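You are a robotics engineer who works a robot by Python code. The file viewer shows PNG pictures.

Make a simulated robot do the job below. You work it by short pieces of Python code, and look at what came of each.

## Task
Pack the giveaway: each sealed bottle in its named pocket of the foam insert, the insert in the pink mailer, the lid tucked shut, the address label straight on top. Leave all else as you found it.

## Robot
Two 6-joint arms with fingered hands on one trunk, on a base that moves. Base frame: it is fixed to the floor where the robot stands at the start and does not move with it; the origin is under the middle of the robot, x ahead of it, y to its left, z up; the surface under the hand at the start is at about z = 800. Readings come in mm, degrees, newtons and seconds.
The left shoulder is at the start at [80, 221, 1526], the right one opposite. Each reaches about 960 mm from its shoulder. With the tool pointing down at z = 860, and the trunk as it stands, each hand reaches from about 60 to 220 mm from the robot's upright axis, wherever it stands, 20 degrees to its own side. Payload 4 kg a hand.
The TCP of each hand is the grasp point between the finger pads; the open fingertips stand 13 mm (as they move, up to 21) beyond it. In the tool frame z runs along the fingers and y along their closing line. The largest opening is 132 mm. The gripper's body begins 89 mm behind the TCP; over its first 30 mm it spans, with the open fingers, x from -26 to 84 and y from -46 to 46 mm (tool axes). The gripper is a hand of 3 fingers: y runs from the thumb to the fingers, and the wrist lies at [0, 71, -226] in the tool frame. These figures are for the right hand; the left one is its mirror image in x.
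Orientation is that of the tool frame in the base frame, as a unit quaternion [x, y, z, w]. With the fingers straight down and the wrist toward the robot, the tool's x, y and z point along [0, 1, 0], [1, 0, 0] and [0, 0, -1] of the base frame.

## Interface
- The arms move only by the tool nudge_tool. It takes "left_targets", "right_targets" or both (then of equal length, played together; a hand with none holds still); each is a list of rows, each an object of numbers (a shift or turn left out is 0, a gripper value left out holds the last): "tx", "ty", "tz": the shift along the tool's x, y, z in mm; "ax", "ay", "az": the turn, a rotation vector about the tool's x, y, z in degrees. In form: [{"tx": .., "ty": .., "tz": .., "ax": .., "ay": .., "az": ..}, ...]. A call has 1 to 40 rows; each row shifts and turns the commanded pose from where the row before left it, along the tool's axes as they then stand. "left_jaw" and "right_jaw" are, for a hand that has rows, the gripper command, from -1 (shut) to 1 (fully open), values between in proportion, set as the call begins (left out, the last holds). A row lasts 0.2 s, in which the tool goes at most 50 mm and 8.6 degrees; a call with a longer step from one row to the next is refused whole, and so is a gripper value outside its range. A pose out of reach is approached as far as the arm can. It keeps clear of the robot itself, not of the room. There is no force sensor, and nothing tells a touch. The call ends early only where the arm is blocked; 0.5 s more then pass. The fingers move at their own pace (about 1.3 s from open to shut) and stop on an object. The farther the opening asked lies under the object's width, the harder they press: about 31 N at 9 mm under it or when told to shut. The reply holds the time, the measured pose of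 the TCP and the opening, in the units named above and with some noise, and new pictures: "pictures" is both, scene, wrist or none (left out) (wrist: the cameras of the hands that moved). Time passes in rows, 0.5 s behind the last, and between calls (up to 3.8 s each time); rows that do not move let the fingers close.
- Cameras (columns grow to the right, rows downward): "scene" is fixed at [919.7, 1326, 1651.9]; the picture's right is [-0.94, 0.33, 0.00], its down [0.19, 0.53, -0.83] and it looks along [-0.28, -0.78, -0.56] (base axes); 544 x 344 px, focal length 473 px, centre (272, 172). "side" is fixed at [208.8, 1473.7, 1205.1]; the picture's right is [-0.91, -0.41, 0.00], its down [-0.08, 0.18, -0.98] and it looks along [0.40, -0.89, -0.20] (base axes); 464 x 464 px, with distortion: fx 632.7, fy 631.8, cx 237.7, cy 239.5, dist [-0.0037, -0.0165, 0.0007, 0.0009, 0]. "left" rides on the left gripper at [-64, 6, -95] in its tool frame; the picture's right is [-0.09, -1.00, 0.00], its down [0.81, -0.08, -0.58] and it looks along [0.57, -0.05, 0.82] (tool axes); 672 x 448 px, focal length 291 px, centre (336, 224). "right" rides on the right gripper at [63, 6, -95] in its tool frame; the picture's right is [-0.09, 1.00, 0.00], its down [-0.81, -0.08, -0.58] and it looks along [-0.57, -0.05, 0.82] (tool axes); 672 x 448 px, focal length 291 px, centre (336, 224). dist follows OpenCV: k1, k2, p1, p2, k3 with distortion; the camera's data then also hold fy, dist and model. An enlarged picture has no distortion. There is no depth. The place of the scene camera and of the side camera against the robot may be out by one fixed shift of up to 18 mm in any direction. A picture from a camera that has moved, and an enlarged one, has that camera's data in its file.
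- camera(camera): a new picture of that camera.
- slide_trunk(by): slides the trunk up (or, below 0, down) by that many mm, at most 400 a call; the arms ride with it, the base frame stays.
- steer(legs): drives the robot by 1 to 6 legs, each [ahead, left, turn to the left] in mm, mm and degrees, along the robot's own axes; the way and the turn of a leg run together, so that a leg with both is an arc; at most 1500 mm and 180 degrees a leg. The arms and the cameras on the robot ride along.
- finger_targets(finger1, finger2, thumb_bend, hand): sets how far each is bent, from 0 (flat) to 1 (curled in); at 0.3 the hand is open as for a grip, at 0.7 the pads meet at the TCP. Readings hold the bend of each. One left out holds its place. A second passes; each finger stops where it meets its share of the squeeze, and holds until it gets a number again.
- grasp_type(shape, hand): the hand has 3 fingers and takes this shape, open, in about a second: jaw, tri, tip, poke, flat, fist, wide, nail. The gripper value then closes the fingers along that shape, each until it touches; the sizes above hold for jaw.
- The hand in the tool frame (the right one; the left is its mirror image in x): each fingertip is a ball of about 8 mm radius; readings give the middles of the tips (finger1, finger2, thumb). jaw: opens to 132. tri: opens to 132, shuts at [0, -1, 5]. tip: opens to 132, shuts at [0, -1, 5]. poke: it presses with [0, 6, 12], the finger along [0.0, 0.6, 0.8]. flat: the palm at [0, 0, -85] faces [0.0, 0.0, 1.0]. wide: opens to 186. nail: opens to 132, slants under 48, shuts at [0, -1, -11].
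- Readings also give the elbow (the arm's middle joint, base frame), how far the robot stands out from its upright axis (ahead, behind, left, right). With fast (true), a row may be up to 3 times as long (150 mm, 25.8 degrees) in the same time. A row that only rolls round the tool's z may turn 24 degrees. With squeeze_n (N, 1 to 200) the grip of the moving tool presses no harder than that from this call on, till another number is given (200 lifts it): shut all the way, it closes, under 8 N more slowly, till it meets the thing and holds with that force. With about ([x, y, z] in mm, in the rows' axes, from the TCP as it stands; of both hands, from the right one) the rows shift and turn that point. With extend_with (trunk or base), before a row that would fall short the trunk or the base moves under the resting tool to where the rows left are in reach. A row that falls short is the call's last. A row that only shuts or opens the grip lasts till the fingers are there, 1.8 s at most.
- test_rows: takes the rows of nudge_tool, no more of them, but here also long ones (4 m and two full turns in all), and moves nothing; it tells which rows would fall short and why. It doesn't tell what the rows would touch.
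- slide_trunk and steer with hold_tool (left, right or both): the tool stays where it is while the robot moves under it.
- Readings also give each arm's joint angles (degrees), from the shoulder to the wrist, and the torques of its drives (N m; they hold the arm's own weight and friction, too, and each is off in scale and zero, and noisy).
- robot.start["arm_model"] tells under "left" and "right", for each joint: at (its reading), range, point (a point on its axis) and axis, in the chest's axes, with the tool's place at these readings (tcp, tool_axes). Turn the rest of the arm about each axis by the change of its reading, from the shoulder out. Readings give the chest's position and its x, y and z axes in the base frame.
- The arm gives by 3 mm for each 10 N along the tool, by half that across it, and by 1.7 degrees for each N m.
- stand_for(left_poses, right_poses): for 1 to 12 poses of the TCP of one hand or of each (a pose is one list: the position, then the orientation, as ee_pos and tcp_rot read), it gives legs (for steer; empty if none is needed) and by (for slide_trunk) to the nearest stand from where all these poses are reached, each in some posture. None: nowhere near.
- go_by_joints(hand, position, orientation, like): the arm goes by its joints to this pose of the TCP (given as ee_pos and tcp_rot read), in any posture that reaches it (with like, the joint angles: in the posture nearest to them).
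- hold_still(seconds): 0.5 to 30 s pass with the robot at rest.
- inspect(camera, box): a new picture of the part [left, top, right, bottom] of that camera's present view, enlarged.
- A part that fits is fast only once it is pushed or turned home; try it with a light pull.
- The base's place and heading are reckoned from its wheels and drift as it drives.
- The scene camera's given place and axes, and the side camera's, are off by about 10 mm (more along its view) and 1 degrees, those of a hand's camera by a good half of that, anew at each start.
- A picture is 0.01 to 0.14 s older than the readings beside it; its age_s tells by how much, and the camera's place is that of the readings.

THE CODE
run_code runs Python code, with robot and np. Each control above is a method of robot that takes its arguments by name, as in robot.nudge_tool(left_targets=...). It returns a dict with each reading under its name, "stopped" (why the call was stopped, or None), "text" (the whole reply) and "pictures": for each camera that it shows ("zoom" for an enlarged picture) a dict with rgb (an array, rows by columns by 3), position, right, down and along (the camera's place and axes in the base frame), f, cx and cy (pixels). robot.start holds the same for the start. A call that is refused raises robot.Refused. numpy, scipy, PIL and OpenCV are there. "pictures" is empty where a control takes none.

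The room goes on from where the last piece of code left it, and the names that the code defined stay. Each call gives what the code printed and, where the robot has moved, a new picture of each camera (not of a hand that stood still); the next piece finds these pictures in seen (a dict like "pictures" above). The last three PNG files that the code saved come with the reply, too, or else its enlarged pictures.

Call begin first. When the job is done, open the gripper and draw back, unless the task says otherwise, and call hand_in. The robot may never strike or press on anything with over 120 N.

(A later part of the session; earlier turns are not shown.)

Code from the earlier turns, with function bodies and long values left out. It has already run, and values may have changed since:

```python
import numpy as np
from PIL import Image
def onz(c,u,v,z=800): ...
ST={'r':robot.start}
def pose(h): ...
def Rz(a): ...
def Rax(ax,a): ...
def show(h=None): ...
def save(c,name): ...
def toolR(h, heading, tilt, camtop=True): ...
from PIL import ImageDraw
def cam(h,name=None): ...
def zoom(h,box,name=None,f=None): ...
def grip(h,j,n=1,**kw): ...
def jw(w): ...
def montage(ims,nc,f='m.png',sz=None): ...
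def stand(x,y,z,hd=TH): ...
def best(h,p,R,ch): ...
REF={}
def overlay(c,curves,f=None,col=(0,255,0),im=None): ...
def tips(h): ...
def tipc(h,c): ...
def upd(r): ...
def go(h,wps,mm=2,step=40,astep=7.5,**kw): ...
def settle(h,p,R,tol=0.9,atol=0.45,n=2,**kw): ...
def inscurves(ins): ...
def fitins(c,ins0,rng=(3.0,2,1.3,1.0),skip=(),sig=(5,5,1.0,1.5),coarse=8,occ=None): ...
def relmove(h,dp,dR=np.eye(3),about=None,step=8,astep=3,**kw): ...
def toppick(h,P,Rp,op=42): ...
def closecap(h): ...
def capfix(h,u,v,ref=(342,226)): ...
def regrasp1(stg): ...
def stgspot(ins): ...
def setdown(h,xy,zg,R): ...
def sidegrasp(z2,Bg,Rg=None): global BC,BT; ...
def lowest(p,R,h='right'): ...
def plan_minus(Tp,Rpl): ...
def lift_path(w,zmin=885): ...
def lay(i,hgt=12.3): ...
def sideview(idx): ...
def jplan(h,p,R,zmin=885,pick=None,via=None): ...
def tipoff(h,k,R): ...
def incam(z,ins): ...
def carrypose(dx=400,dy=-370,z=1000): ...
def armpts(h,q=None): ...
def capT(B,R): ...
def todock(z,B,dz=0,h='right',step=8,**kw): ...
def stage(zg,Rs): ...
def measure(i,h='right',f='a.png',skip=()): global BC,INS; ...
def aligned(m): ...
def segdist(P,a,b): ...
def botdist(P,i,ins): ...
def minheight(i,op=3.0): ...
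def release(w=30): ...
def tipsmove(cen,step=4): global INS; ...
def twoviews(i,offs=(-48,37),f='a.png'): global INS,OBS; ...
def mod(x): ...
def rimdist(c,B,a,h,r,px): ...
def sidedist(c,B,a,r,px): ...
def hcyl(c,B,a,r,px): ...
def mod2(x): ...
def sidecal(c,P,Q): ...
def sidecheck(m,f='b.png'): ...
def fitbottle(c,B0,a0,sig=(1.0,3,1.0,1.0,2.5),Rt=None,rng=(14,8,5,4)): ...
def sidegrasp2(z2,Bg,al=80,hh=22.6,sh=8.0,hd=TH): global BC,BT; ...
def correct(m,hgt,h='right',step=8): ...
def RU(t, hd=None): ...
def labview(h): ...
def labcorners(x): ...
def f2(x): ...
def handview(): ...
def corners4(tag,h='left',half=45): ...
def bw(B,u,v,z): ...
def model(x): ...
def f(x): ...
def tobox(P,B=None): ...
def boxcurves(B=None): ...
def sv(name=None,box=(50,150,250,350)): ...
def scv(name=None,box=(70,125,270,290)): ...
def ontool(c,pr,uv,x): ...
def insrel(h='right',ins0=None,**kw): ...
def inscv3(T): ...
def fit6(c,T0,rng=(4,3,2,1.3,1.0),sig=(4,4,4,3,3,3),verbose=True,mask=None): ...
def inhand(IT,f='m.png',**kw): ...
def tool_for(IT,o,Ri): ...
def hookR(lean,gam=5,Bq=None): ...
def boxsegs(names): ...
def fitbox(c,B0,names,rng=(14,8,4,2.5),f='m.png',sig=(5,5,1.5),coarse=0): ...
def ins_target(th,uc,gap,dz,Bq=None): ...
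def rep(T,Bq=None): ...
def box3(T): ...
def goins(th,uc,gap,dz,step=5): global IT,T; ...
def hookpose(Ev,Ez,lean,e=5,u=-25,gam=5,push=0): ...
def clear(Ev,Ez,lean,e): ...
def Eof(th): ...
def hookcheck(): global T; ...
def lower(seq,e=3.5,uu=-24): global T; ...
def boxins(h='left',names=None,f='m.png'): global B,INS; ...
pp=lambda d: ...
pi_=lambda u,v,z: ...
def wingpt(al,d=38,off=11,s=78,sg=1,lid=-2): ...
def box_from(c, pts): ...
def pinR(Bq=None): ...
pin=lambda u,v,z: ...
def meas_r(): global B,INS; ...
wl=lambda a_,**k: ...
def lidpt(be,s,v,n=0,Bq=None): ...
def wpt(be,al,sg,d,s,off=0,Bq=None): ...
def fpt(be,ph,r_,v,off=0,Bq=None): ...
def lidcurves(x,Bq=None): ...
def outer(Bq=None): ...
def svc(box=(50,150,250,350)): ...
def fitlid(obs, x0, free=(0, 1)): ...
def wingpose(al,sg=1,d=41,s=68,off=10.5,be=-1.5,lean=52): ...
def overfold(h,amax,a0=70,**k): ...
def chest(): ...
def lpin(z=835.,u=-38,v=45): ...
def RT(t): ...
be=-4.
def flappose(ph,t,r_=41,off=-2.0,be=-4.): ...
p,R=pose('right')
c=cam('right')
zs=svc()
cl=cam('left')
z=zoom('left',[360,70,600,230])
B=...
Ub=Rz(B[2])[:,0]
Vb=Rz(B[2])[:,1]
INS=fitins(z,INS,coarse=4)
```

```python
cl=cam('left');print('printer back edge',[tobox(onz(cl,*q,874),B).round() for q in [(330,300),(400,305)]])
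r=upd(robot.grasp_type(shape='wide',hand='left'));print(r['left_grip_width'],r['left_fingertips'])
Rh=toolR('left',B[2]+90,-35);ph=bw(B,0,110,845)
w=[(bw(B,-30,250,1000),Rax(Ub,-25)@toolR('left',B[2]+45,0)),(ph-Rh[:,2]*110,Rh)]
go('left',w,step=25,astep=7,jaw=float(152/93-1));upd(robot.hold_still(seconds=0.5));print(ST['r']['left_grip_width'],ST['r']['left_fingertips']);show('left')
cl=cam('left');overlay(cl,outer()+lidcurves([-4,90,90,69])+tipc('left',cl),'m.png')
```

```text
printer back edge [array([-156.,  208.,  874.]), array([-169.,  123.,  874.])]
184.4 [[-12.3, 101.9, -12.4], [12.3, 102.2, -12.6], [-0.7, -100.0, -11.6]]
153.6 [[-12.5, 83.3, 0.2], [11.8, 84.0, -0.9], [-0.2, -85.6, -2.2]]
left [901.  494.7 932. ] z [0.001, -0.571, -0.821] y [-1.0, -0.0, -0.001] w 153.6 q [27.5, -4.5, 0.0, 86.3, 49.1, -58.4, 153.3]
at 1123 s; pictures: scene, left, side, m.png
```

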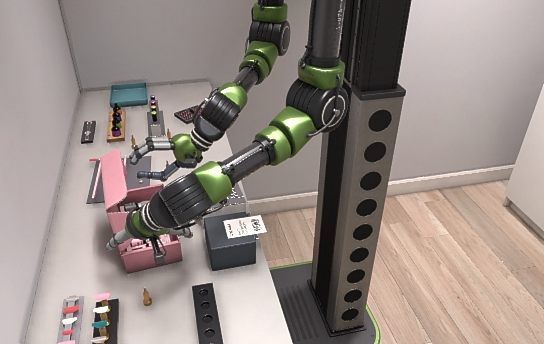

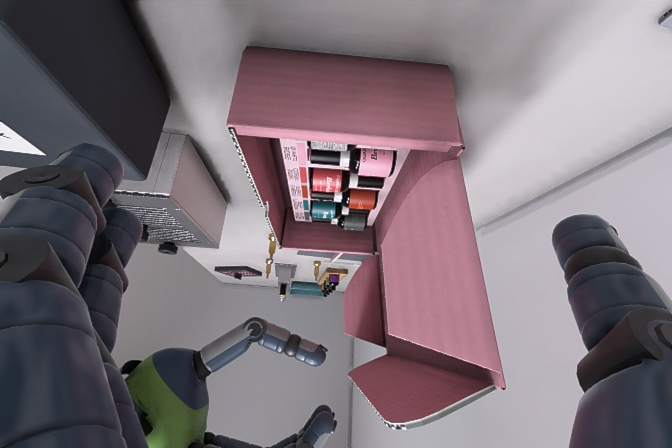

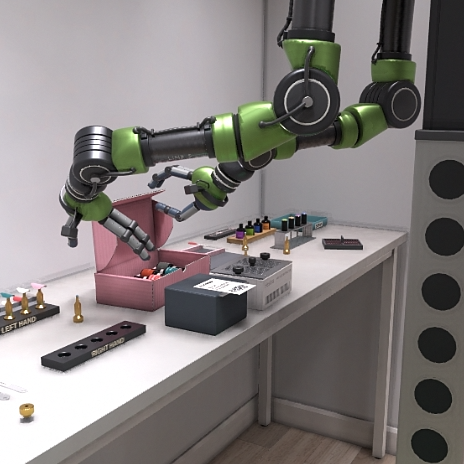

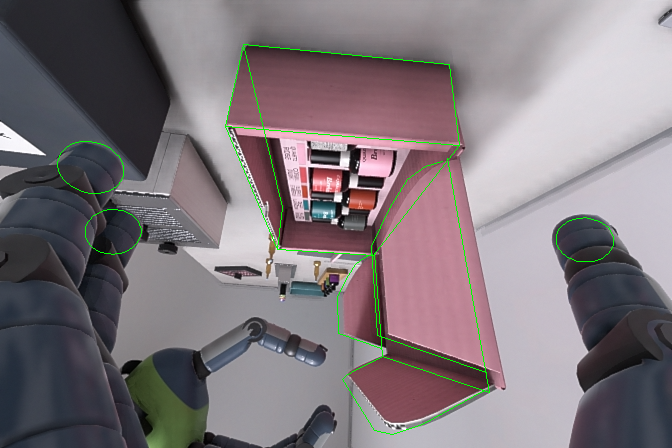

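```python
Bl=fitbox(cl,B,['Lbot','FLv','BLv',('Lout',0.05,0.95),('Rout',0.05,.9)],rng=(8,5,3,2),f=None)
ph=bw(Bl,0.5,108,843);Rh=toolR('left',Bl[2]+90,-35)
go('left',[(ph-Rh[:,2]*30,Rh)],step=12);go('left',[(ph,Rh)],step=5);settle('left',ph,Rh)
r=grip('left',float(100/93-1),squeeze_n=15);print(r['left_grip_width'],[tobox(t,B).round(1) for t in tips('left')],r['left_bend'])
upd(robot.hold_still(seconds=0.5));cl=cam('left');zs=svc();montage([overlay(cl,outer(Bl)+lidcurves([-4,90,90,69],Bl)),overlay(zs,outer()+lidcurves([-4,90,90,69]))],2,'m.png')
```

```text
box [901.91, 325.57, 0.18] n 95 med px 0.51
settled 2.7 0.47
136.8 [array([-77.7, 115.2, 834.2]), array([-78. ,  95.7, 847.6]), array([ 79.2, 105.3, 842.3])] [0.26, 0.26, 0.32]
at 1130 s; pictures: scene, left, side, m.png
```

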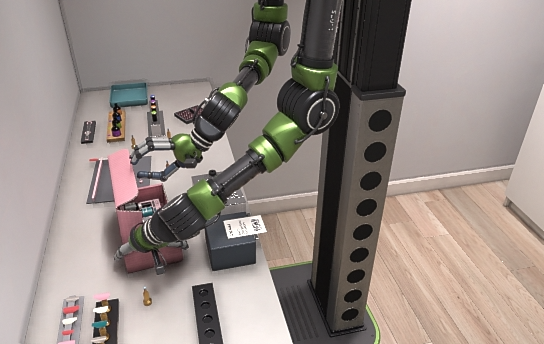

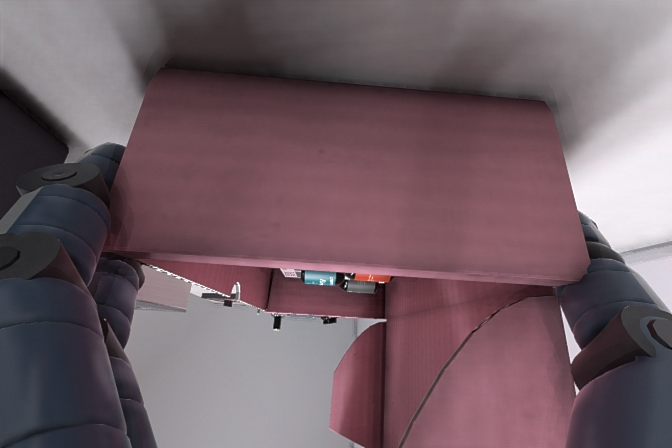

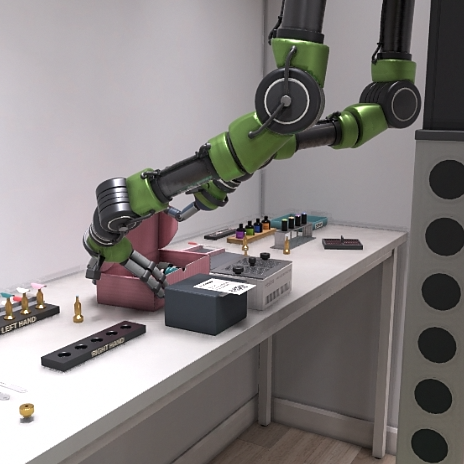

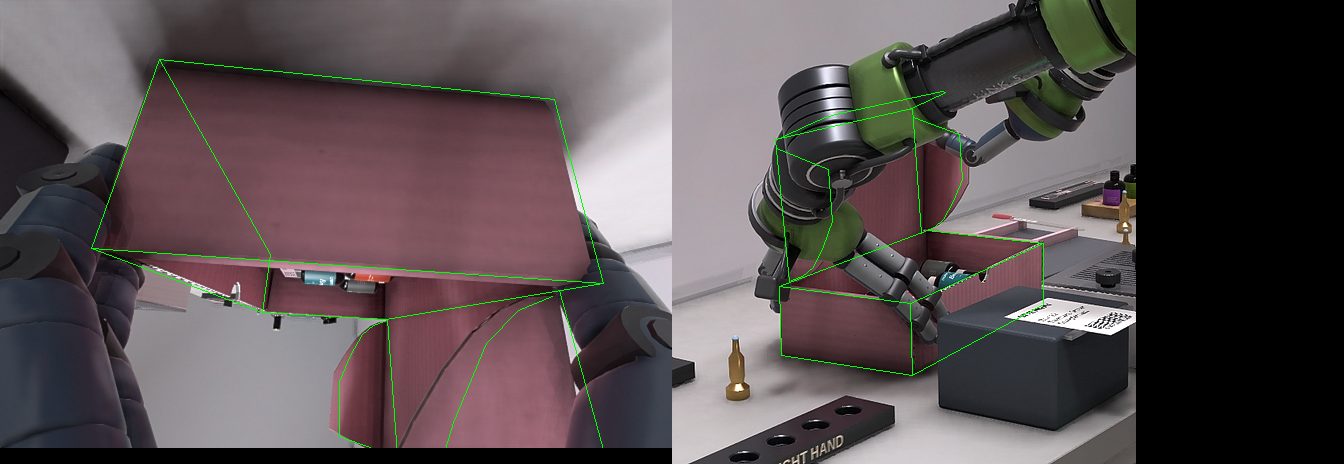

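```python
grip('left',float(150/93-1))
Rh=toolR('left',Bl[2]+90,-40);ph=bw(Bl,0.5,116,838)
go('left',[(ph,Rh)],step=3,astep=1.5);settle('left',ph,Rh)
r=grip('left',float(100/93-1),squeeze_n=15);print(r['left_grip_width'],[tobox(t,B).round(1) for t in tips('left')],r['left_bend'])
# right hand: above the flap, ready to go behind the lid
upd(robot.hold_still(seconds=0.5));cl=cam('left');zs=svc();c=cam('right')
montage([overlay(cl,outer(Bl)+lidcurves([-2,90,90,69],Bl)),overlay(c,outer()[:1]+lidcurves([-2,90,90,69]))],2,'m.png');save(scv(),'s.png')
```

```text
settled 0.7 0.32
122.3 [array([-54.1, 121.4, 821.9]), array([-55.7, 103.2, 837.5]), array([ 57. , 111.2, 830.8])] [0.4, 0.4, 0.32]
at 1136 s; pictures: scene, left, side, m.png, s.png
```

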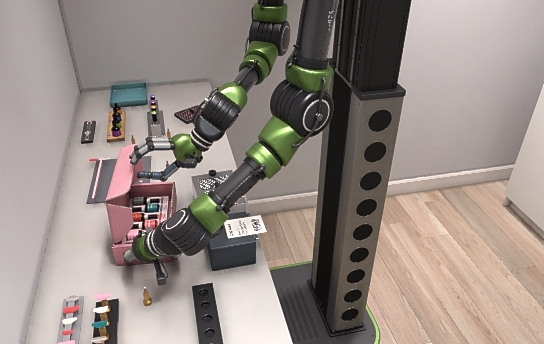

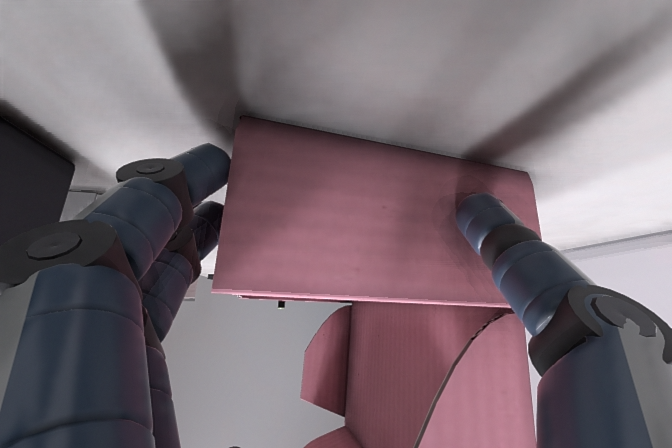

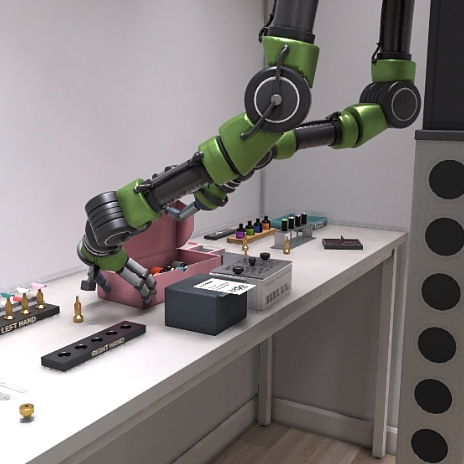

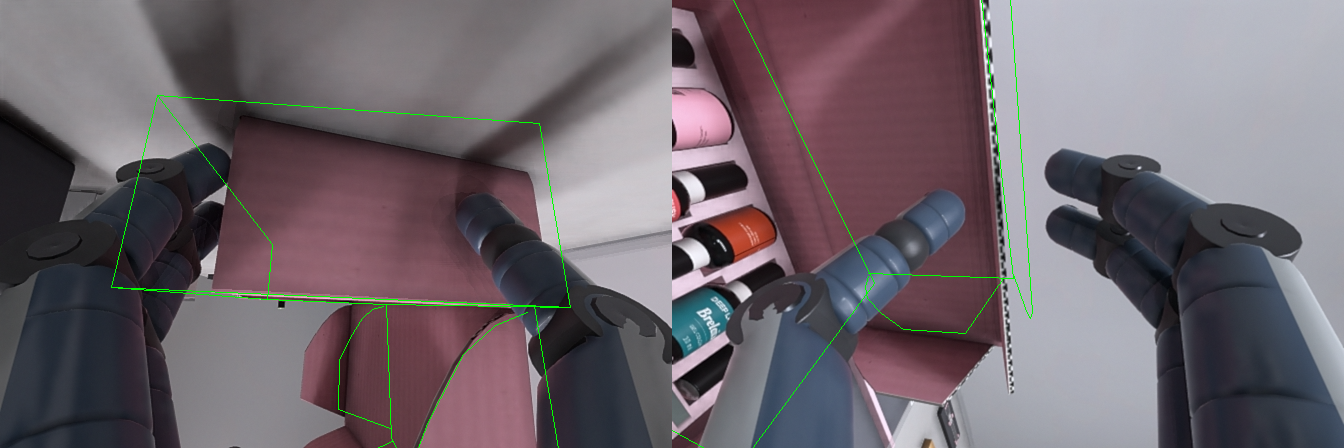

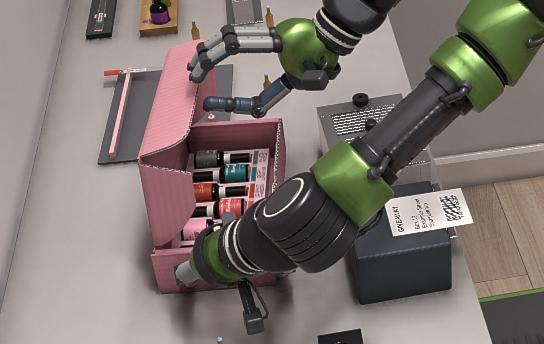

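```python
p,R=pose('left');go('left',[(p-R[:,2]*25+Vb*5,R)],step=5);grip('left',float(152/93-1))
p,R=pose('left');go('left',[(p-R[:,2]*90,R)],step=15);upd(robot.hold_still(seconds=0.5))
cl=cam('left');save(cl,'z.png');save(scv(box=(70,110,270,290)),'s.png')
```

```text
at 1141 s; pictures: scene, left, side, z.png, s.png
```

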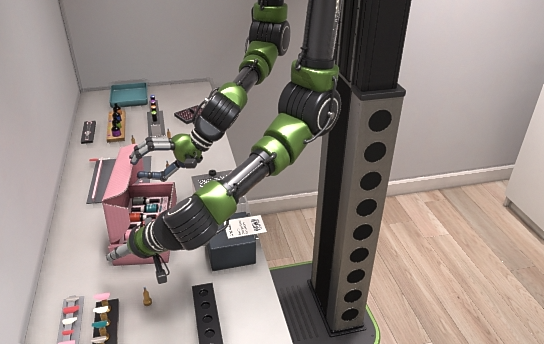

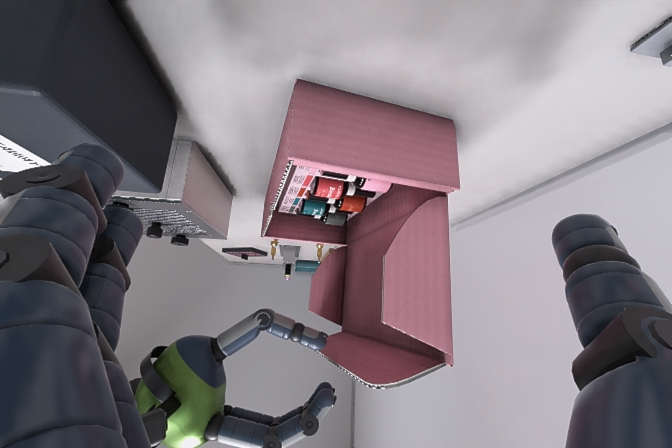

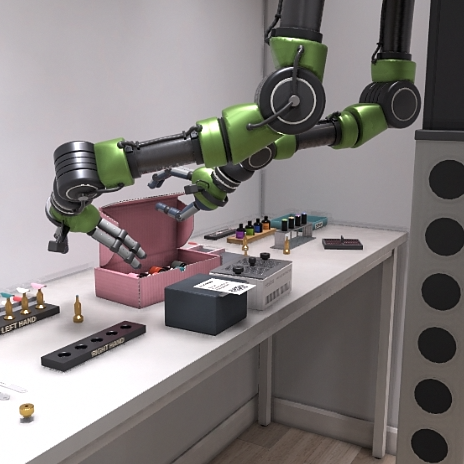

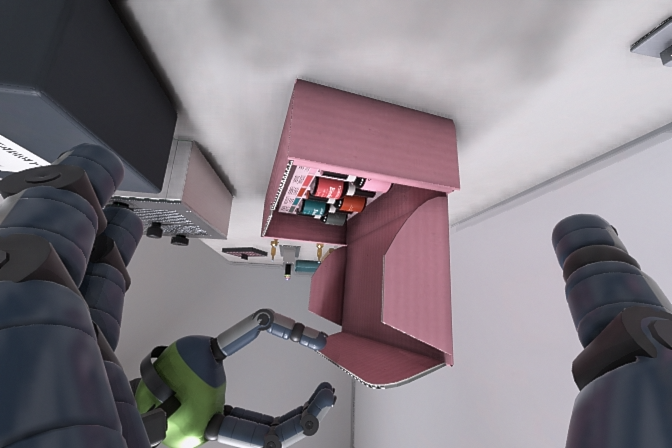

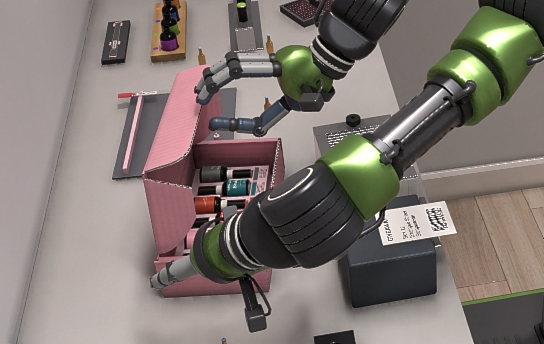

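```python
B=box_from(cl,dict(FL=(289,158),BL=(459,189),FR=(262,238)))
B=fitbox(cl,B,['Lbot','FLv','BLv',('Lout',0.05,0.95),('Rout',0.05,.9)],rng=(6,4,3,2),f=None);Ub=Rz(B[2])[:,0];Vb=Rz(B[2])[:,1]
p,R=pose('right');go('right',[(p-R[:,2]*40+[0,0,30],R),(np.array([850,130,1060.]),Rax([0,1,0],-35)@toolR('right',45,0))],step=25,astep=6,jaw=1.0)
go('left',[(np.array([850,560,1010.]),Rax([1,0,0],-25)@toolR('left',45,0)),(np.array([830,540,1030.]),hookR(20,25,[0,0,-5]))],step=25,astep=7)
print({k:(v[0],v[1]) for k,v in REF.items()})
upd(robot.hold_still(seconds=0.5));c=cam('right');overlay(c,outer()[:1],'z.png')
a_=zoom('scene',[70,110,270,290]);save(a_,'s.png')
```

```text
[902.5 305.7 -14. ] [-0.6  0.5  0.7  0.7 -0.1 -1.2]
box [903.32, 306.59, -12.8] n 112 med px 0.48
{'s1': ('scene', [50, 70, 280, 220]), 's2': ('scene', [40, 180, 290, 344]), 'd1': ('side', [0, 230, 180, 450]), 'd2': ('side', [170, 170, 410, 330])}
at 1148 s; pictures: scene, right, left, side, z.png, s.png
```

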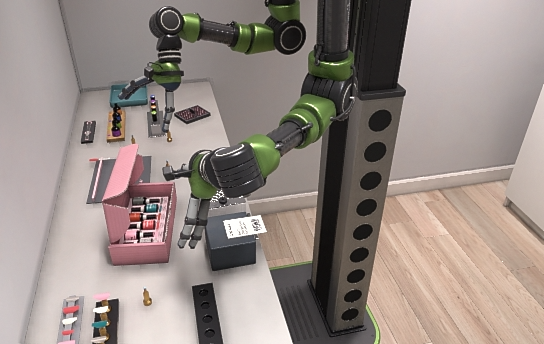

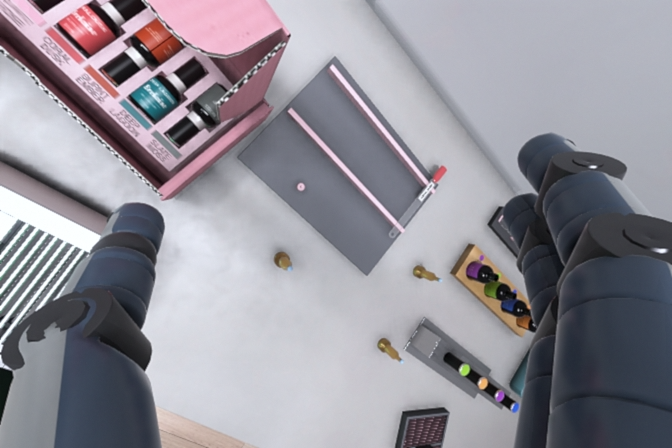

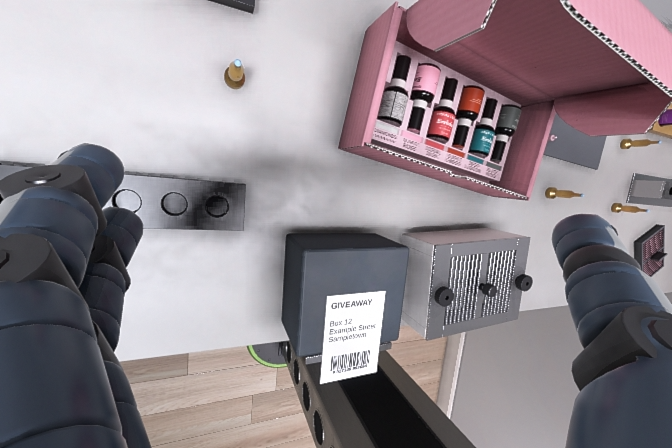

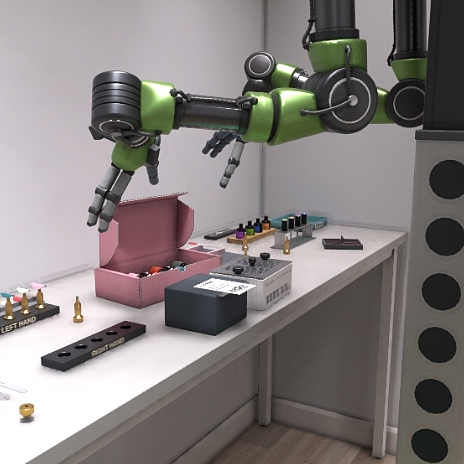

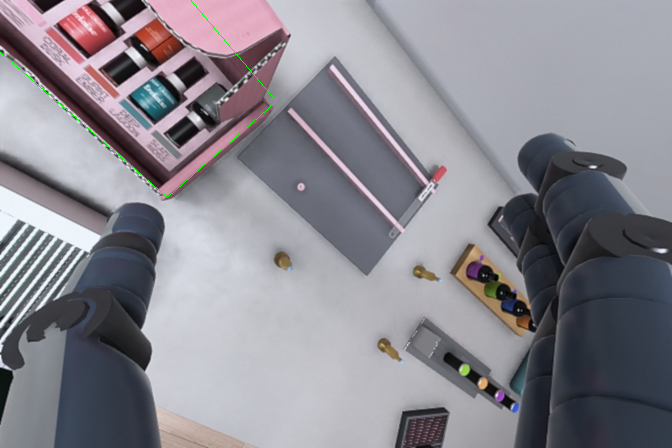

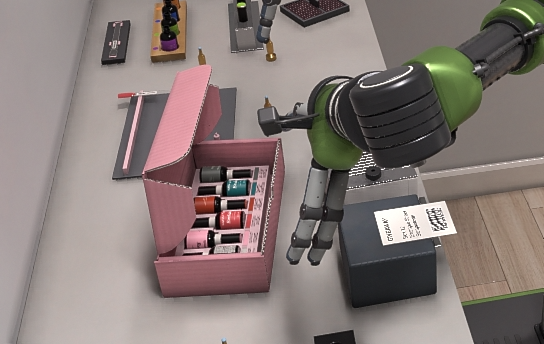

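```python
def cmpref(k):
    cn,box,z0=REF[k];z1=robot.inspect(camera=cn,box=box)['pictures']['zoom']
    a=np.asarray(z0['rgb']).astype(float);b=np.asarray(z1['rgb']).astype(float)
    an=np.stack([a.mean(2),b.mean(2),b.mean(2)],2).astype(np.uint8);return Image.fromarray(a.astype(np.uint8)),Image.fromarray(b.astype(np.uint8)),Image.fromarray(an)
a_,b_,d_=cmpref('s1');d_.resize((d_.size[0]*2,d_.size[1]*2),Image.BICUBIC).save('m.png')
save(zoom('right',[190,70,340,170]),'z.png')
```

```text
at 1148 s; pictures: m.png, z.png
```

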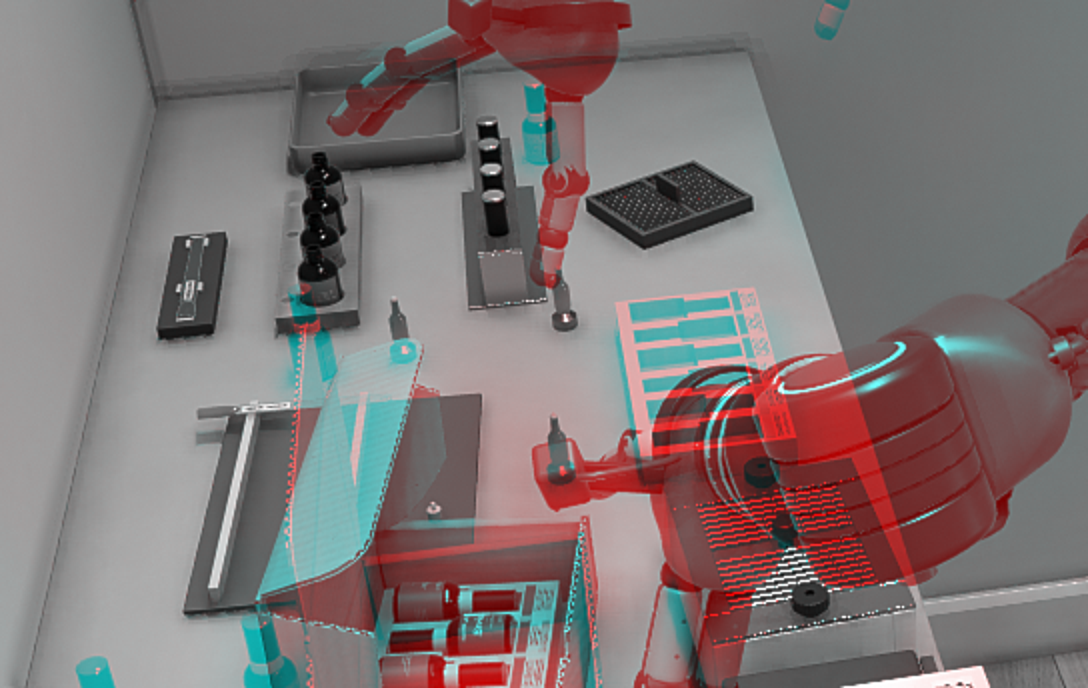

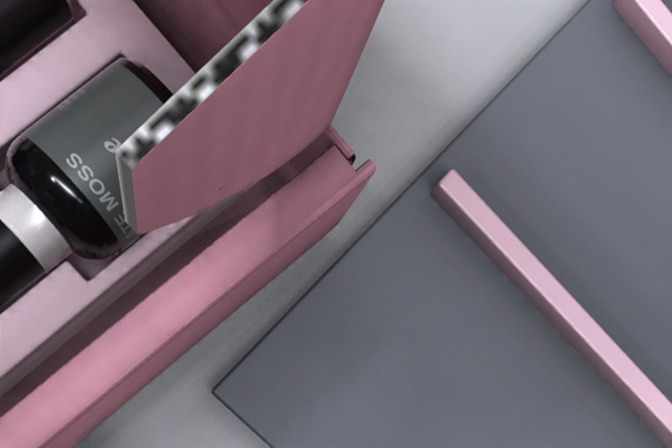

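```python
r=upd(robot.grasp_type(shape='jaw',hand='left'))
cl=cam('left');z=zoom('left',[320,0,620,200]);B=fitbox(z,B,['Lbot','FLv',('Fin',.02,.42),('Fin',.58,.98),('Rout',.02,.6),('Lin',.02,.7)],rng=(10,6,3,2),f=None);Ub=Rz(B[2])[:,0];Vb=Rz(B[2])[:,1]
INS=np.r_[bw(B,5,0,827.5),B[2]+.5];INS=fitins(z,INS,coarse=8);print(tobox(INS[:3],B))
Rh=hookR(0,33);ph=bw(B,-25,124,855)
print([tobox(ph+Rh@np.array(t),B).round().tolist() for t in [(-12,12,5),(12,12,5),(0,-12,4),(0,-42,-45),(-84,6,-100),(-28,0,-100)]])
go('left',[(ph+[0,0,70]-Ub*25+Vb*20,Rh),(ph+[0,0,25],Rh)],step=20,astep=6,jaw=jw(26));upd(robot.hold_still(seconds=0.5))
c=cam('left');montage([overlay(z,outer()+inscurves(INS)[:1]),overlay(c,boxcurves(B)[:2]+tipc('left',c))],2,'m.png')
```

```text
box [901.19, 307.6, -14.23] n 129 med px 0.4
insert [904.14, 306.99, 829.23, -13.86] n 185 med res 0.1
[  3.    0.1 829.2]
[[-12.0, 136.0, 857.0], [-32.0, 136.0, 844.0], [-23.0, 112.0, 852.0], [-50.0, 82.0, 893.0], [-9.0, 130.0, 985.0], [-56.0, 124.0, 954.0]]
at 1152 s; pictures: scene, left, side, m.png
```

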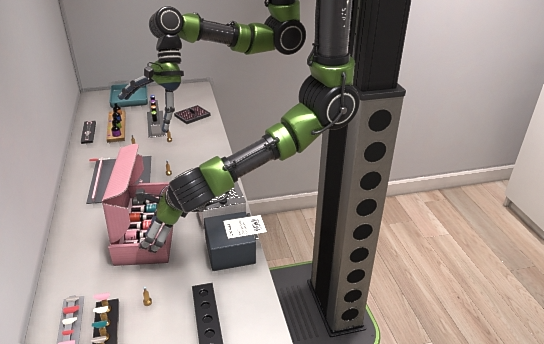

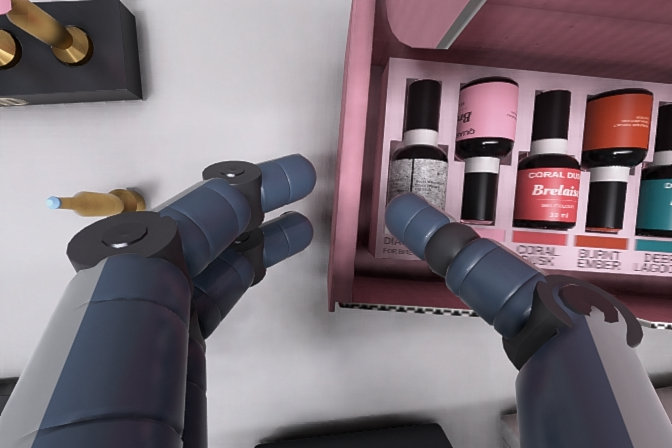

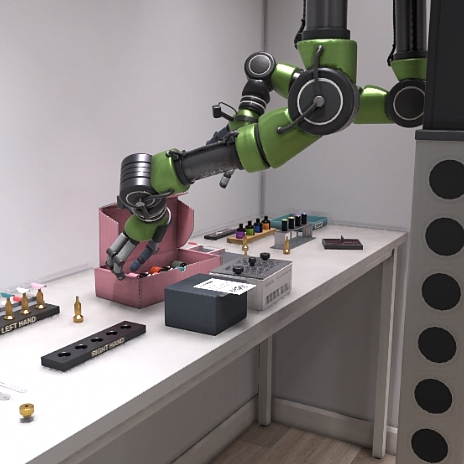

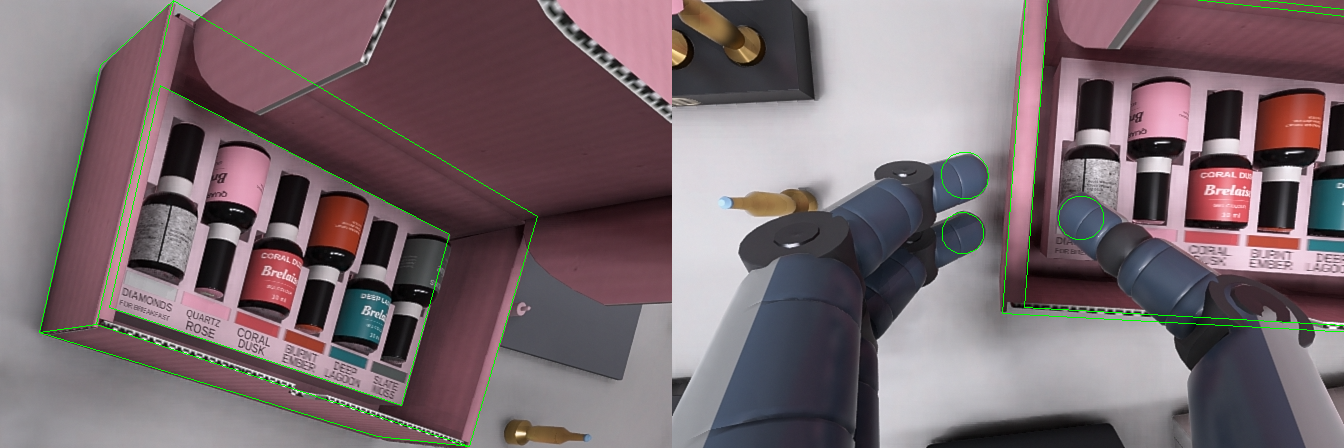

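```python
go('left',[(ph+[0,0,-1],Rh)],step=5,jaw=jw(20));r=grip('left',-1,squeeze_n=14);print(r['left_grip_width'])
Bt=np.array([903,338,-5.5]);p,R=pose('left');loc=tobox(p,B)
Bm=np.array([900,322,-11.]);w=[(bw(b_,*loc),Rz(b_[2]-B[2])@R) for b_ in (Bm,Bt)]
go('left',w,step=4,astep=1.2);upd(robot.hold_still(seconds=0.5))
grip('left',jw(20));relmove('left',np.array([0,0,30.]),step=6)
B=Bt.copy();Ub=Rz(B[2])[:,0];Vb=Rz(B[2])[:,1]
go('left',[(bw(B,-70,170,960),hookR(10,30)),(bw(B,-60,215,1020),hookR(20,25))],step=20,jaw=1.0);upd(robot.hold_still(seconds=0.5))
cl=cam('left');overlay(cl,outer(),'m.png')
```

```text
6.6
at 1165 s; pictures: scene, left, side, m.png
```

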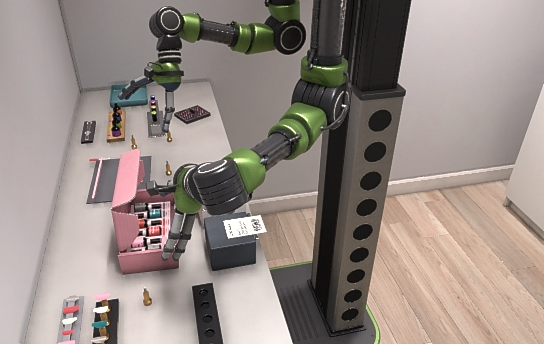

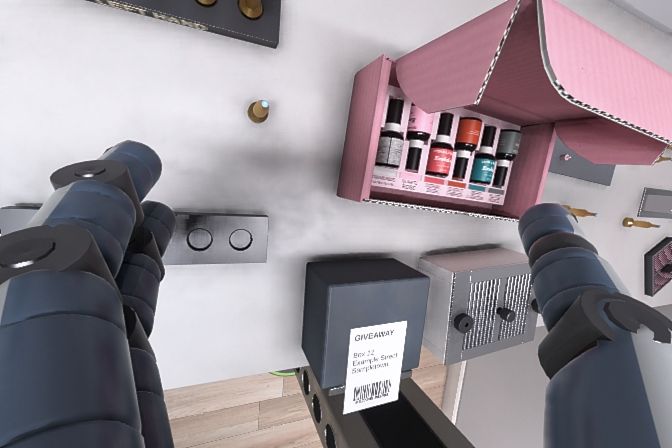

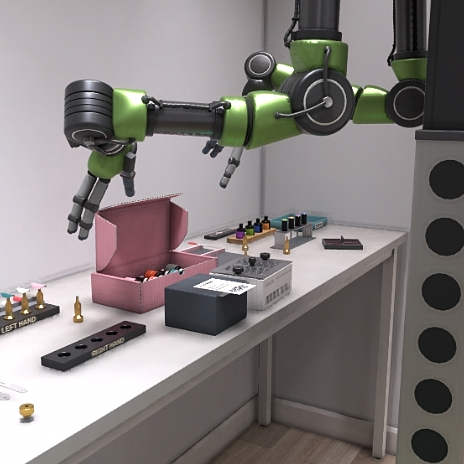

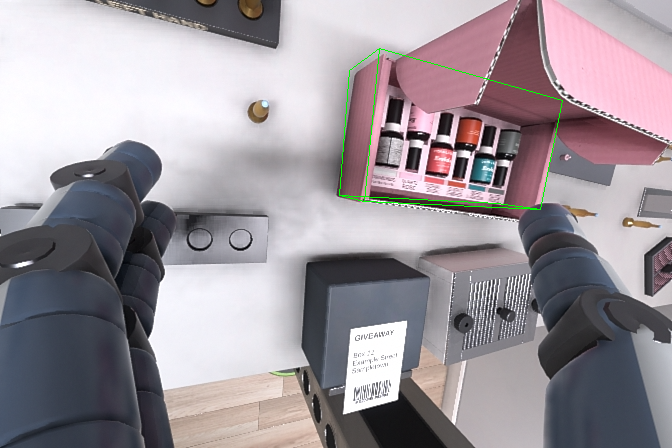

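```python
B=box_from(cl,dict(FL=(359,201),BL=(386,55)))
z=zoom('left',[320,0,672,235]);B=fitbox(z,B,['Lbot','FLv',('Fin',.12,.42),('Fin',.58,.98),('Rout',.2,.6),('Lin',.02,.7)],rng=(10,6,3,2),f=None);Ub=Rz(B[2])[:,0];Vb=Rz(B[2])[:,1]
INS=np.r_[bw(B,4,0,827.5),B[2]+.5];INS=fitins(z,INS,coarse=6);print(tobox(INS[:3],B))
zs=svc();montage([overlay(z,outer()+lidcurves([3,90,90,69])+inscurves(INS)[:1]),overlay(zs,outer()+lidcurves([3,90,90,69]))],2,'m.png')
def backstop(lean,gam,v=25,u=75.5,z=846,yaw=0):
    R=Rz(yaw)@hookR(lean,gam);return bw(B,u,v,z)-R@np.array([12,69.,5.5]),R
for bx,by,cz in [(411,285,1581),(411,330,1560),(430,370,1540),(440,400,1540)]:
    ch=stand(bx,by,cz,-5.6);print(bx,by,cz)
    for ln,g,yw in [(30,20,0),(35,25,0),(45,15,0),(35,15,20)]:print('  ',ln,g,yw,best('left',*backstop(ln,g,yaw=yw),ch)[:1])
    print('   RU',best('right',bw(B,-65,0,880),RT(30),ch)[:1],best('right',bw(B,10,0,945),RT(30),ch)[:1])
```

```text
[888.1 339.7 -11.3] [-0.3  1.7  0.6 -1.4]
box [893.41, 339.26, -9.2] n 120 med px 0.48
insert [896.41, 337.07, 827.63, -9.29] n 172 med res 0.19
[  3.3  -1.7 827.6]
411 285 1581
   30 20 0 [(42, [2, 13, 0, 49, 79, -73, 48])]
   35 25 0 [(41, [4, 12, 0, 48, 86, -74, 41])]
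   45 15 0 []
   35 15 20 [(51, [2, 10, 0, 53, 89, -60, 54])]
   RU [(31, [-50, 10, 0, 68, 8, -84, 52])] [(21, [-43, 16, 0, 71, 7, -94, 46])]
411 330 1560
   30 20 0 [(46, [-4, 12, 0, 56, 79, -69, 54])]
   35 25 0 [(46, [-2, 10, 0, 55, 87, -69, 47])]
   45 15 0 [(31, [2, 22, 0, 33, 90, -83, 45])]
   35 15 20 [(57, [-5, 8, 0, 59, 89, -55, 60])]
   RU [(25, [-45, 4, 0, 79, 8, -90, 48])] [(15, [-38, 11, 0, 81, 7, -100, 42])]
430 370 1540
   30 20 0 [(51, [-10, 8, 0, 64, 79, -64, 61])]
   35 25 0 [(51, [-9, 6, 0, 64, 87, -64, 53])]
   45 15 0 [(37, [-3, 15, 0, 49, 91, -78, 54])]
   35 15 20 [(65, [-11, 5, 0, 67, 87, -49, 66])]
   RU [(21, [-42, -3, 0, 90, 7, -94, 46])] [(10, [-35, 5, 0, 92, 6, -105, 40])]
440 400 1540
   30 20 0 [(55, [-15, 8, 0, 64, 80, -60, 62])]
   35 25 0 [(56, [-13, 6, 0, 64, 88, -59, 53])]
   45 15 0 [(40, [-7, 14, 0, 51, -87, 75, -126])]
   35 15 20 [(65, [-16, 5, 0, 67, 89, -44, 66])]
   RU [(20, [-39, -7, 0, 94, 7, -95, 43])] [(9, [-32, 2, 0, 96, 6, -106, 36])]
at 1165 s; pictures: m.png
```

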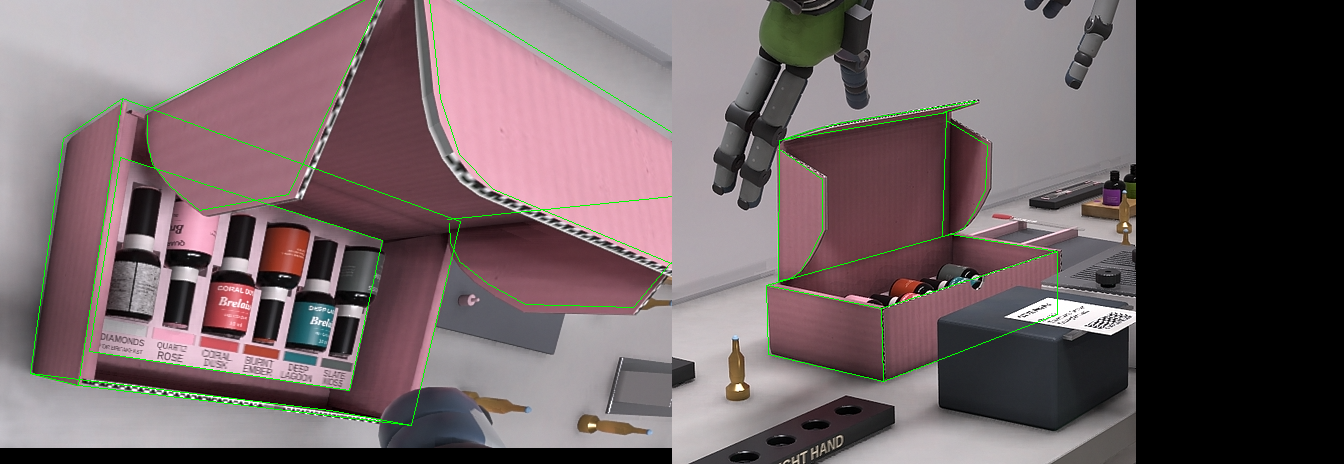

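```python
grip('right',1.0,squeeze_n=30)
r=upd(robot.finger_targets(finger1=0.3,finger2=0.3,thumb_bend=0.5,hand='right'));TB={}
for b_ in (0.5,0.6,0.65,0.7,0.74,0.78,0.82,0.86):
    r=upd(robot.finger_targets(thumb_bend=b_,hand='right'));TB[b_]=np.array(r['right_fingertips'][2]);print(b_,r['right_fingertips'][2],r['right_bend'])
for k in range(2):r=upd(robot.finger_targets(thumb_bend=0.48,hand='right'))
print(r['right_fingertips'])
r=upd(robot.finger_targets(finger1=0.1,finger2=0.33,thumb_bend=1.0,hand='left'));r=upd(robot.finger_targets(finger1=0.1,finger2=0.33,thumb_bend=1.0,hand='left'));print(r['left_fingertips'])
```

```text
0.5 [-0.3, -42.0, 4.6] [0.3, 0.3, 0.5]
0.6 [-0.4, -26.5, 4.6] [0.3, 0.3, 0.6]
0.65 [-0.1, -18.0, 3.7] [0.3, 0.3, 0.65]
0.7 [-0.2, -8.7, 4.0] [0.3, 0.3, 0.7]
0.74 [-0.5, -4.1, 0.7] [0.3, 0.3, 0.74]
0.78 [-0.3, 1.8, -1.4] [0.3, 0.3, 0.77]
0.82 [-0.4, 8.1, -4.9] [0.3, 0.3, 0.82]
0.86 [-0.1, 12.9, -9.2] [0.3, 0.3, 0.86]
[[13.1, 74.3, 4.5], [-11.8, 74.0, 5.4], [0.5, -45.4, 5.0]]
[[-12.2, 93.7, -6.2], [13.1, 69.5, 5.4], [-0.5, 26.6, -24.2]]
at 1178 s; pictures: scene, right, left, side
```

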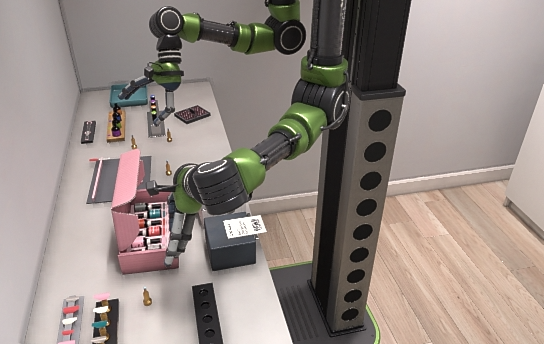

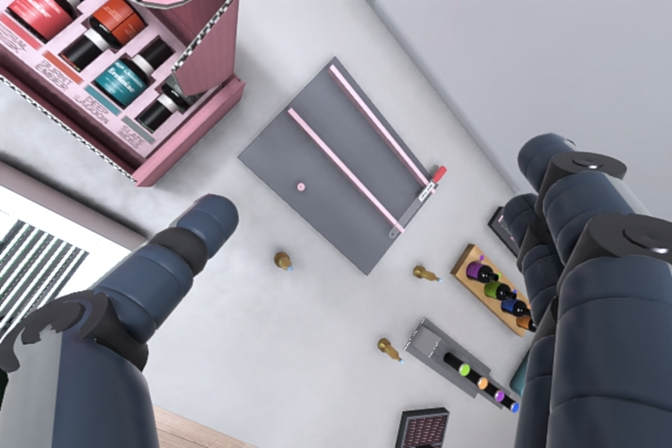

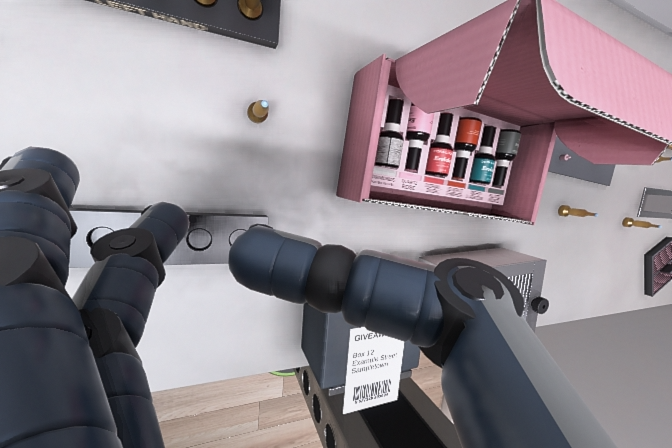

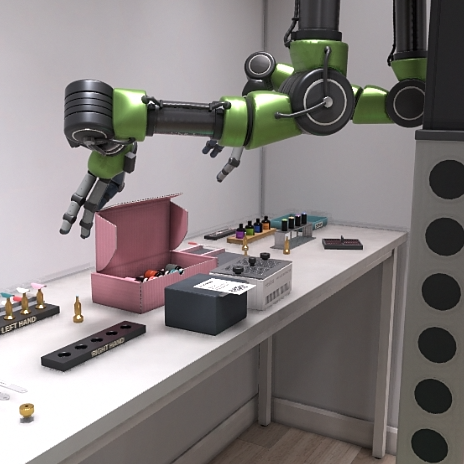

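```python
def rot2(t):a=np.radians(t);return np.array([[np.cos(a),np.sin(a)],[np.sin(a),-np.cos(a)]])
def L2(be,s,n=0):b=np.radians(be);return np.array([65.8-s*np.sin(b)+n*np.cos(b),864.3+s*np.cos(b)+n*np.sin(b)])
def F2(be,ph,r_,off=0):a=np.radians(ph);return L2(be,128.5+r_*np.cos(a)+off*np.sin(a),-r_*np.sin(a)+off*np.cos(a))
FT=np.array([74,4.9]);FCH=[(FT,8),(np.array([67,-22.]),9.3),(np.array([55.7,-52.]),11),(np.array([30,-92.]),11)]
def segd(p,a,b):t=np.clip((p-a)@(b-a)/((b-a)@(b-a)),0,1);return np.linalg.norm(p-a-t*(b-a)),t
def fgap(o,t,be):
    M=rot2(t);m=(o+M@FT-L2(be,0))@[np.cos(np.radians(be)),np.sin(np.radians(be))]-9.4;s=(o+M@FT-L2(be,0))@[-np.sin(np.radians(be)),np.cos(np.radians(be))]
    if s>129:m=99
    for i in range(3):d,k=segd(L2(be,128.5),o+M@FCH[i][0],o+M@FCH[i+1][0]);m=min(m,d-1.4-[8.2,9,10][i])
    return m
def poseB(be,t,s):
    for n in np.arange(45,0,-.1):
        o=L2(be,s,n)-rot2(t)@FT
        if fgap(o,t,be)<=0:return o
def poseC(be,ph,r_,tb=np.array([8.1,-4.9]),n=9.4):
    th=F2(be,ph,r_,10.4);D=np.linalg.norm(FT-tb);ss=np.arange(128,20,-.1);s=ss[np.argmin([abs(np.linalg.norm(L2(be,s,n)-th)-D) for s in ss])]
    d=L2(be,s,n)-th;t=np.degrees(np.arctan2(d[1],d[0])+np.arctan2(*(FT-tb)[::-1]));return th-rot2(t)@tb,t,s
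PB=[(3,36,122),(10,35,119),(20,33,114),(30,30,109),(40,26,104),(50,22,100),(61,18,97)]
PC=[(61,69,48),(61,80,45),(61,90,42),(61,100,39),(61,107,38),(65,107,38),(68,107,38)]
def w3(o,t,v=0):return bw(B,o[0],v,o[1]),RT(t)
im=Image.new('RGB',(1400,800),'white');d=ImageDraw.Draw(im)
def drawst(k,o,t,be,ph,tb,pip):
    X=lambda p:(350*(k%4)+210+p[0]*1.25,400*(k//4)+380-(p[1]-800)*1.25)
    d.line([X(p) for p in ([-66,864],[-66,801],[66,801],[66,864],L2(be,128.5),F2(be,ph,55))],fill='red',width=3);d.line([X(p) for p in ([-108,801],[-108,870],[-165,870])],fill='black')
    M=rot2(t)
    for chn in (FCH,[(tb,9),(np.array(pip),12),(np.array([-25,-90.]),11)]):
        for (a,r1) in chn:x,y=X(o+M@a);d.ellipse([x-r1*1.25,y-r1*1.25,x+r1*1.25,y+r1*1.25],outline='blue')
        d.line([X(o+M@a) for a,_ in chn],fill='blue')
k=0
for be,t,s in PB:
    o=poseB(be,t,s);print('B',be,t,o.round(1),best('right',*w3(o,t),chest())[:1])
    if be in(3,20,40,61):drawst(k,o,t,be,69,np.array([-45,5.]),(-46,-44));k+=1
for be,ph,r_ in PC:
    o,t,s=poseC(be,ph,r_);print('C',be,ph,o.round(1),round(t,1),round(s,1),best('right',*w3(o,t),chest())[:1])
    if (be,ph) in((61,69),(61,90),(61,107),(68,107)):drawst(k,o,t,be,ph,np.array([8.1,-4.9]),(-30,-43));k+=1
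im.save('m.png')
```

```text
B 3 36 [ 17.9 947.7] [(25, [-44, 15, 0, 72, 3, -90, 47])]
B 10 35 [  1.7 946.6] [(24, [-45, 13, 0, 74, 4, -91, 48])]
B 20 33 [-20.6 941.5] [(23, [-46, 12, 0, 75, 5, -92, 50])]
B 30 30 [-42.3 933.4] [(22, [-47, 11, 0, 76, 8, -93, 51])]
B 40 26 [-62.  922.4] [(20, [-47, 11, 0, 75, 11, -95, 51])]
B 50 22 [-75.2 912.6] [(19, [-47, 12, 0, 72, 14, -96, 51])]
B 61 18 [-86.4 901.3] [(19, [-47, 13, 0, 69, 17, -96, 50])]
C 61 69 [-94.8 895.5] 28.7 111.9 [(27, [-52, 8, 0, 74, 9, -88, 55])]
C 61 80 [-87.5 889.8] 30.6 104.8 [(29, [-52, 8, 0, 72, 8, -86, 55])]
C 61 90 [-80.6 886.6] 29.9 96.5 [(29, [-51, 9, 0, 71, 8, -86, 53])]
C 61 100 [-74. 885.] 27.6 87.5 [(28, [-49, 11, 0, 68, 10, -87, 52])]
C 61 107 [-69.7 883.6] 26.6 82.0 [(28, [-49, 12, 0, 67, 11, -87, 51])]
C 65 107 [-70.7 874.1] 30.6 82.0 [(32, [-50, 10, 0, 66, 8, -83, 52])]
C 68 107 [-71.1 866.9] 33.6 82.0 [(36, [-52, 10, 0, 65, 5, -79, 54])]
at 1178 s; pictures: m.png
```

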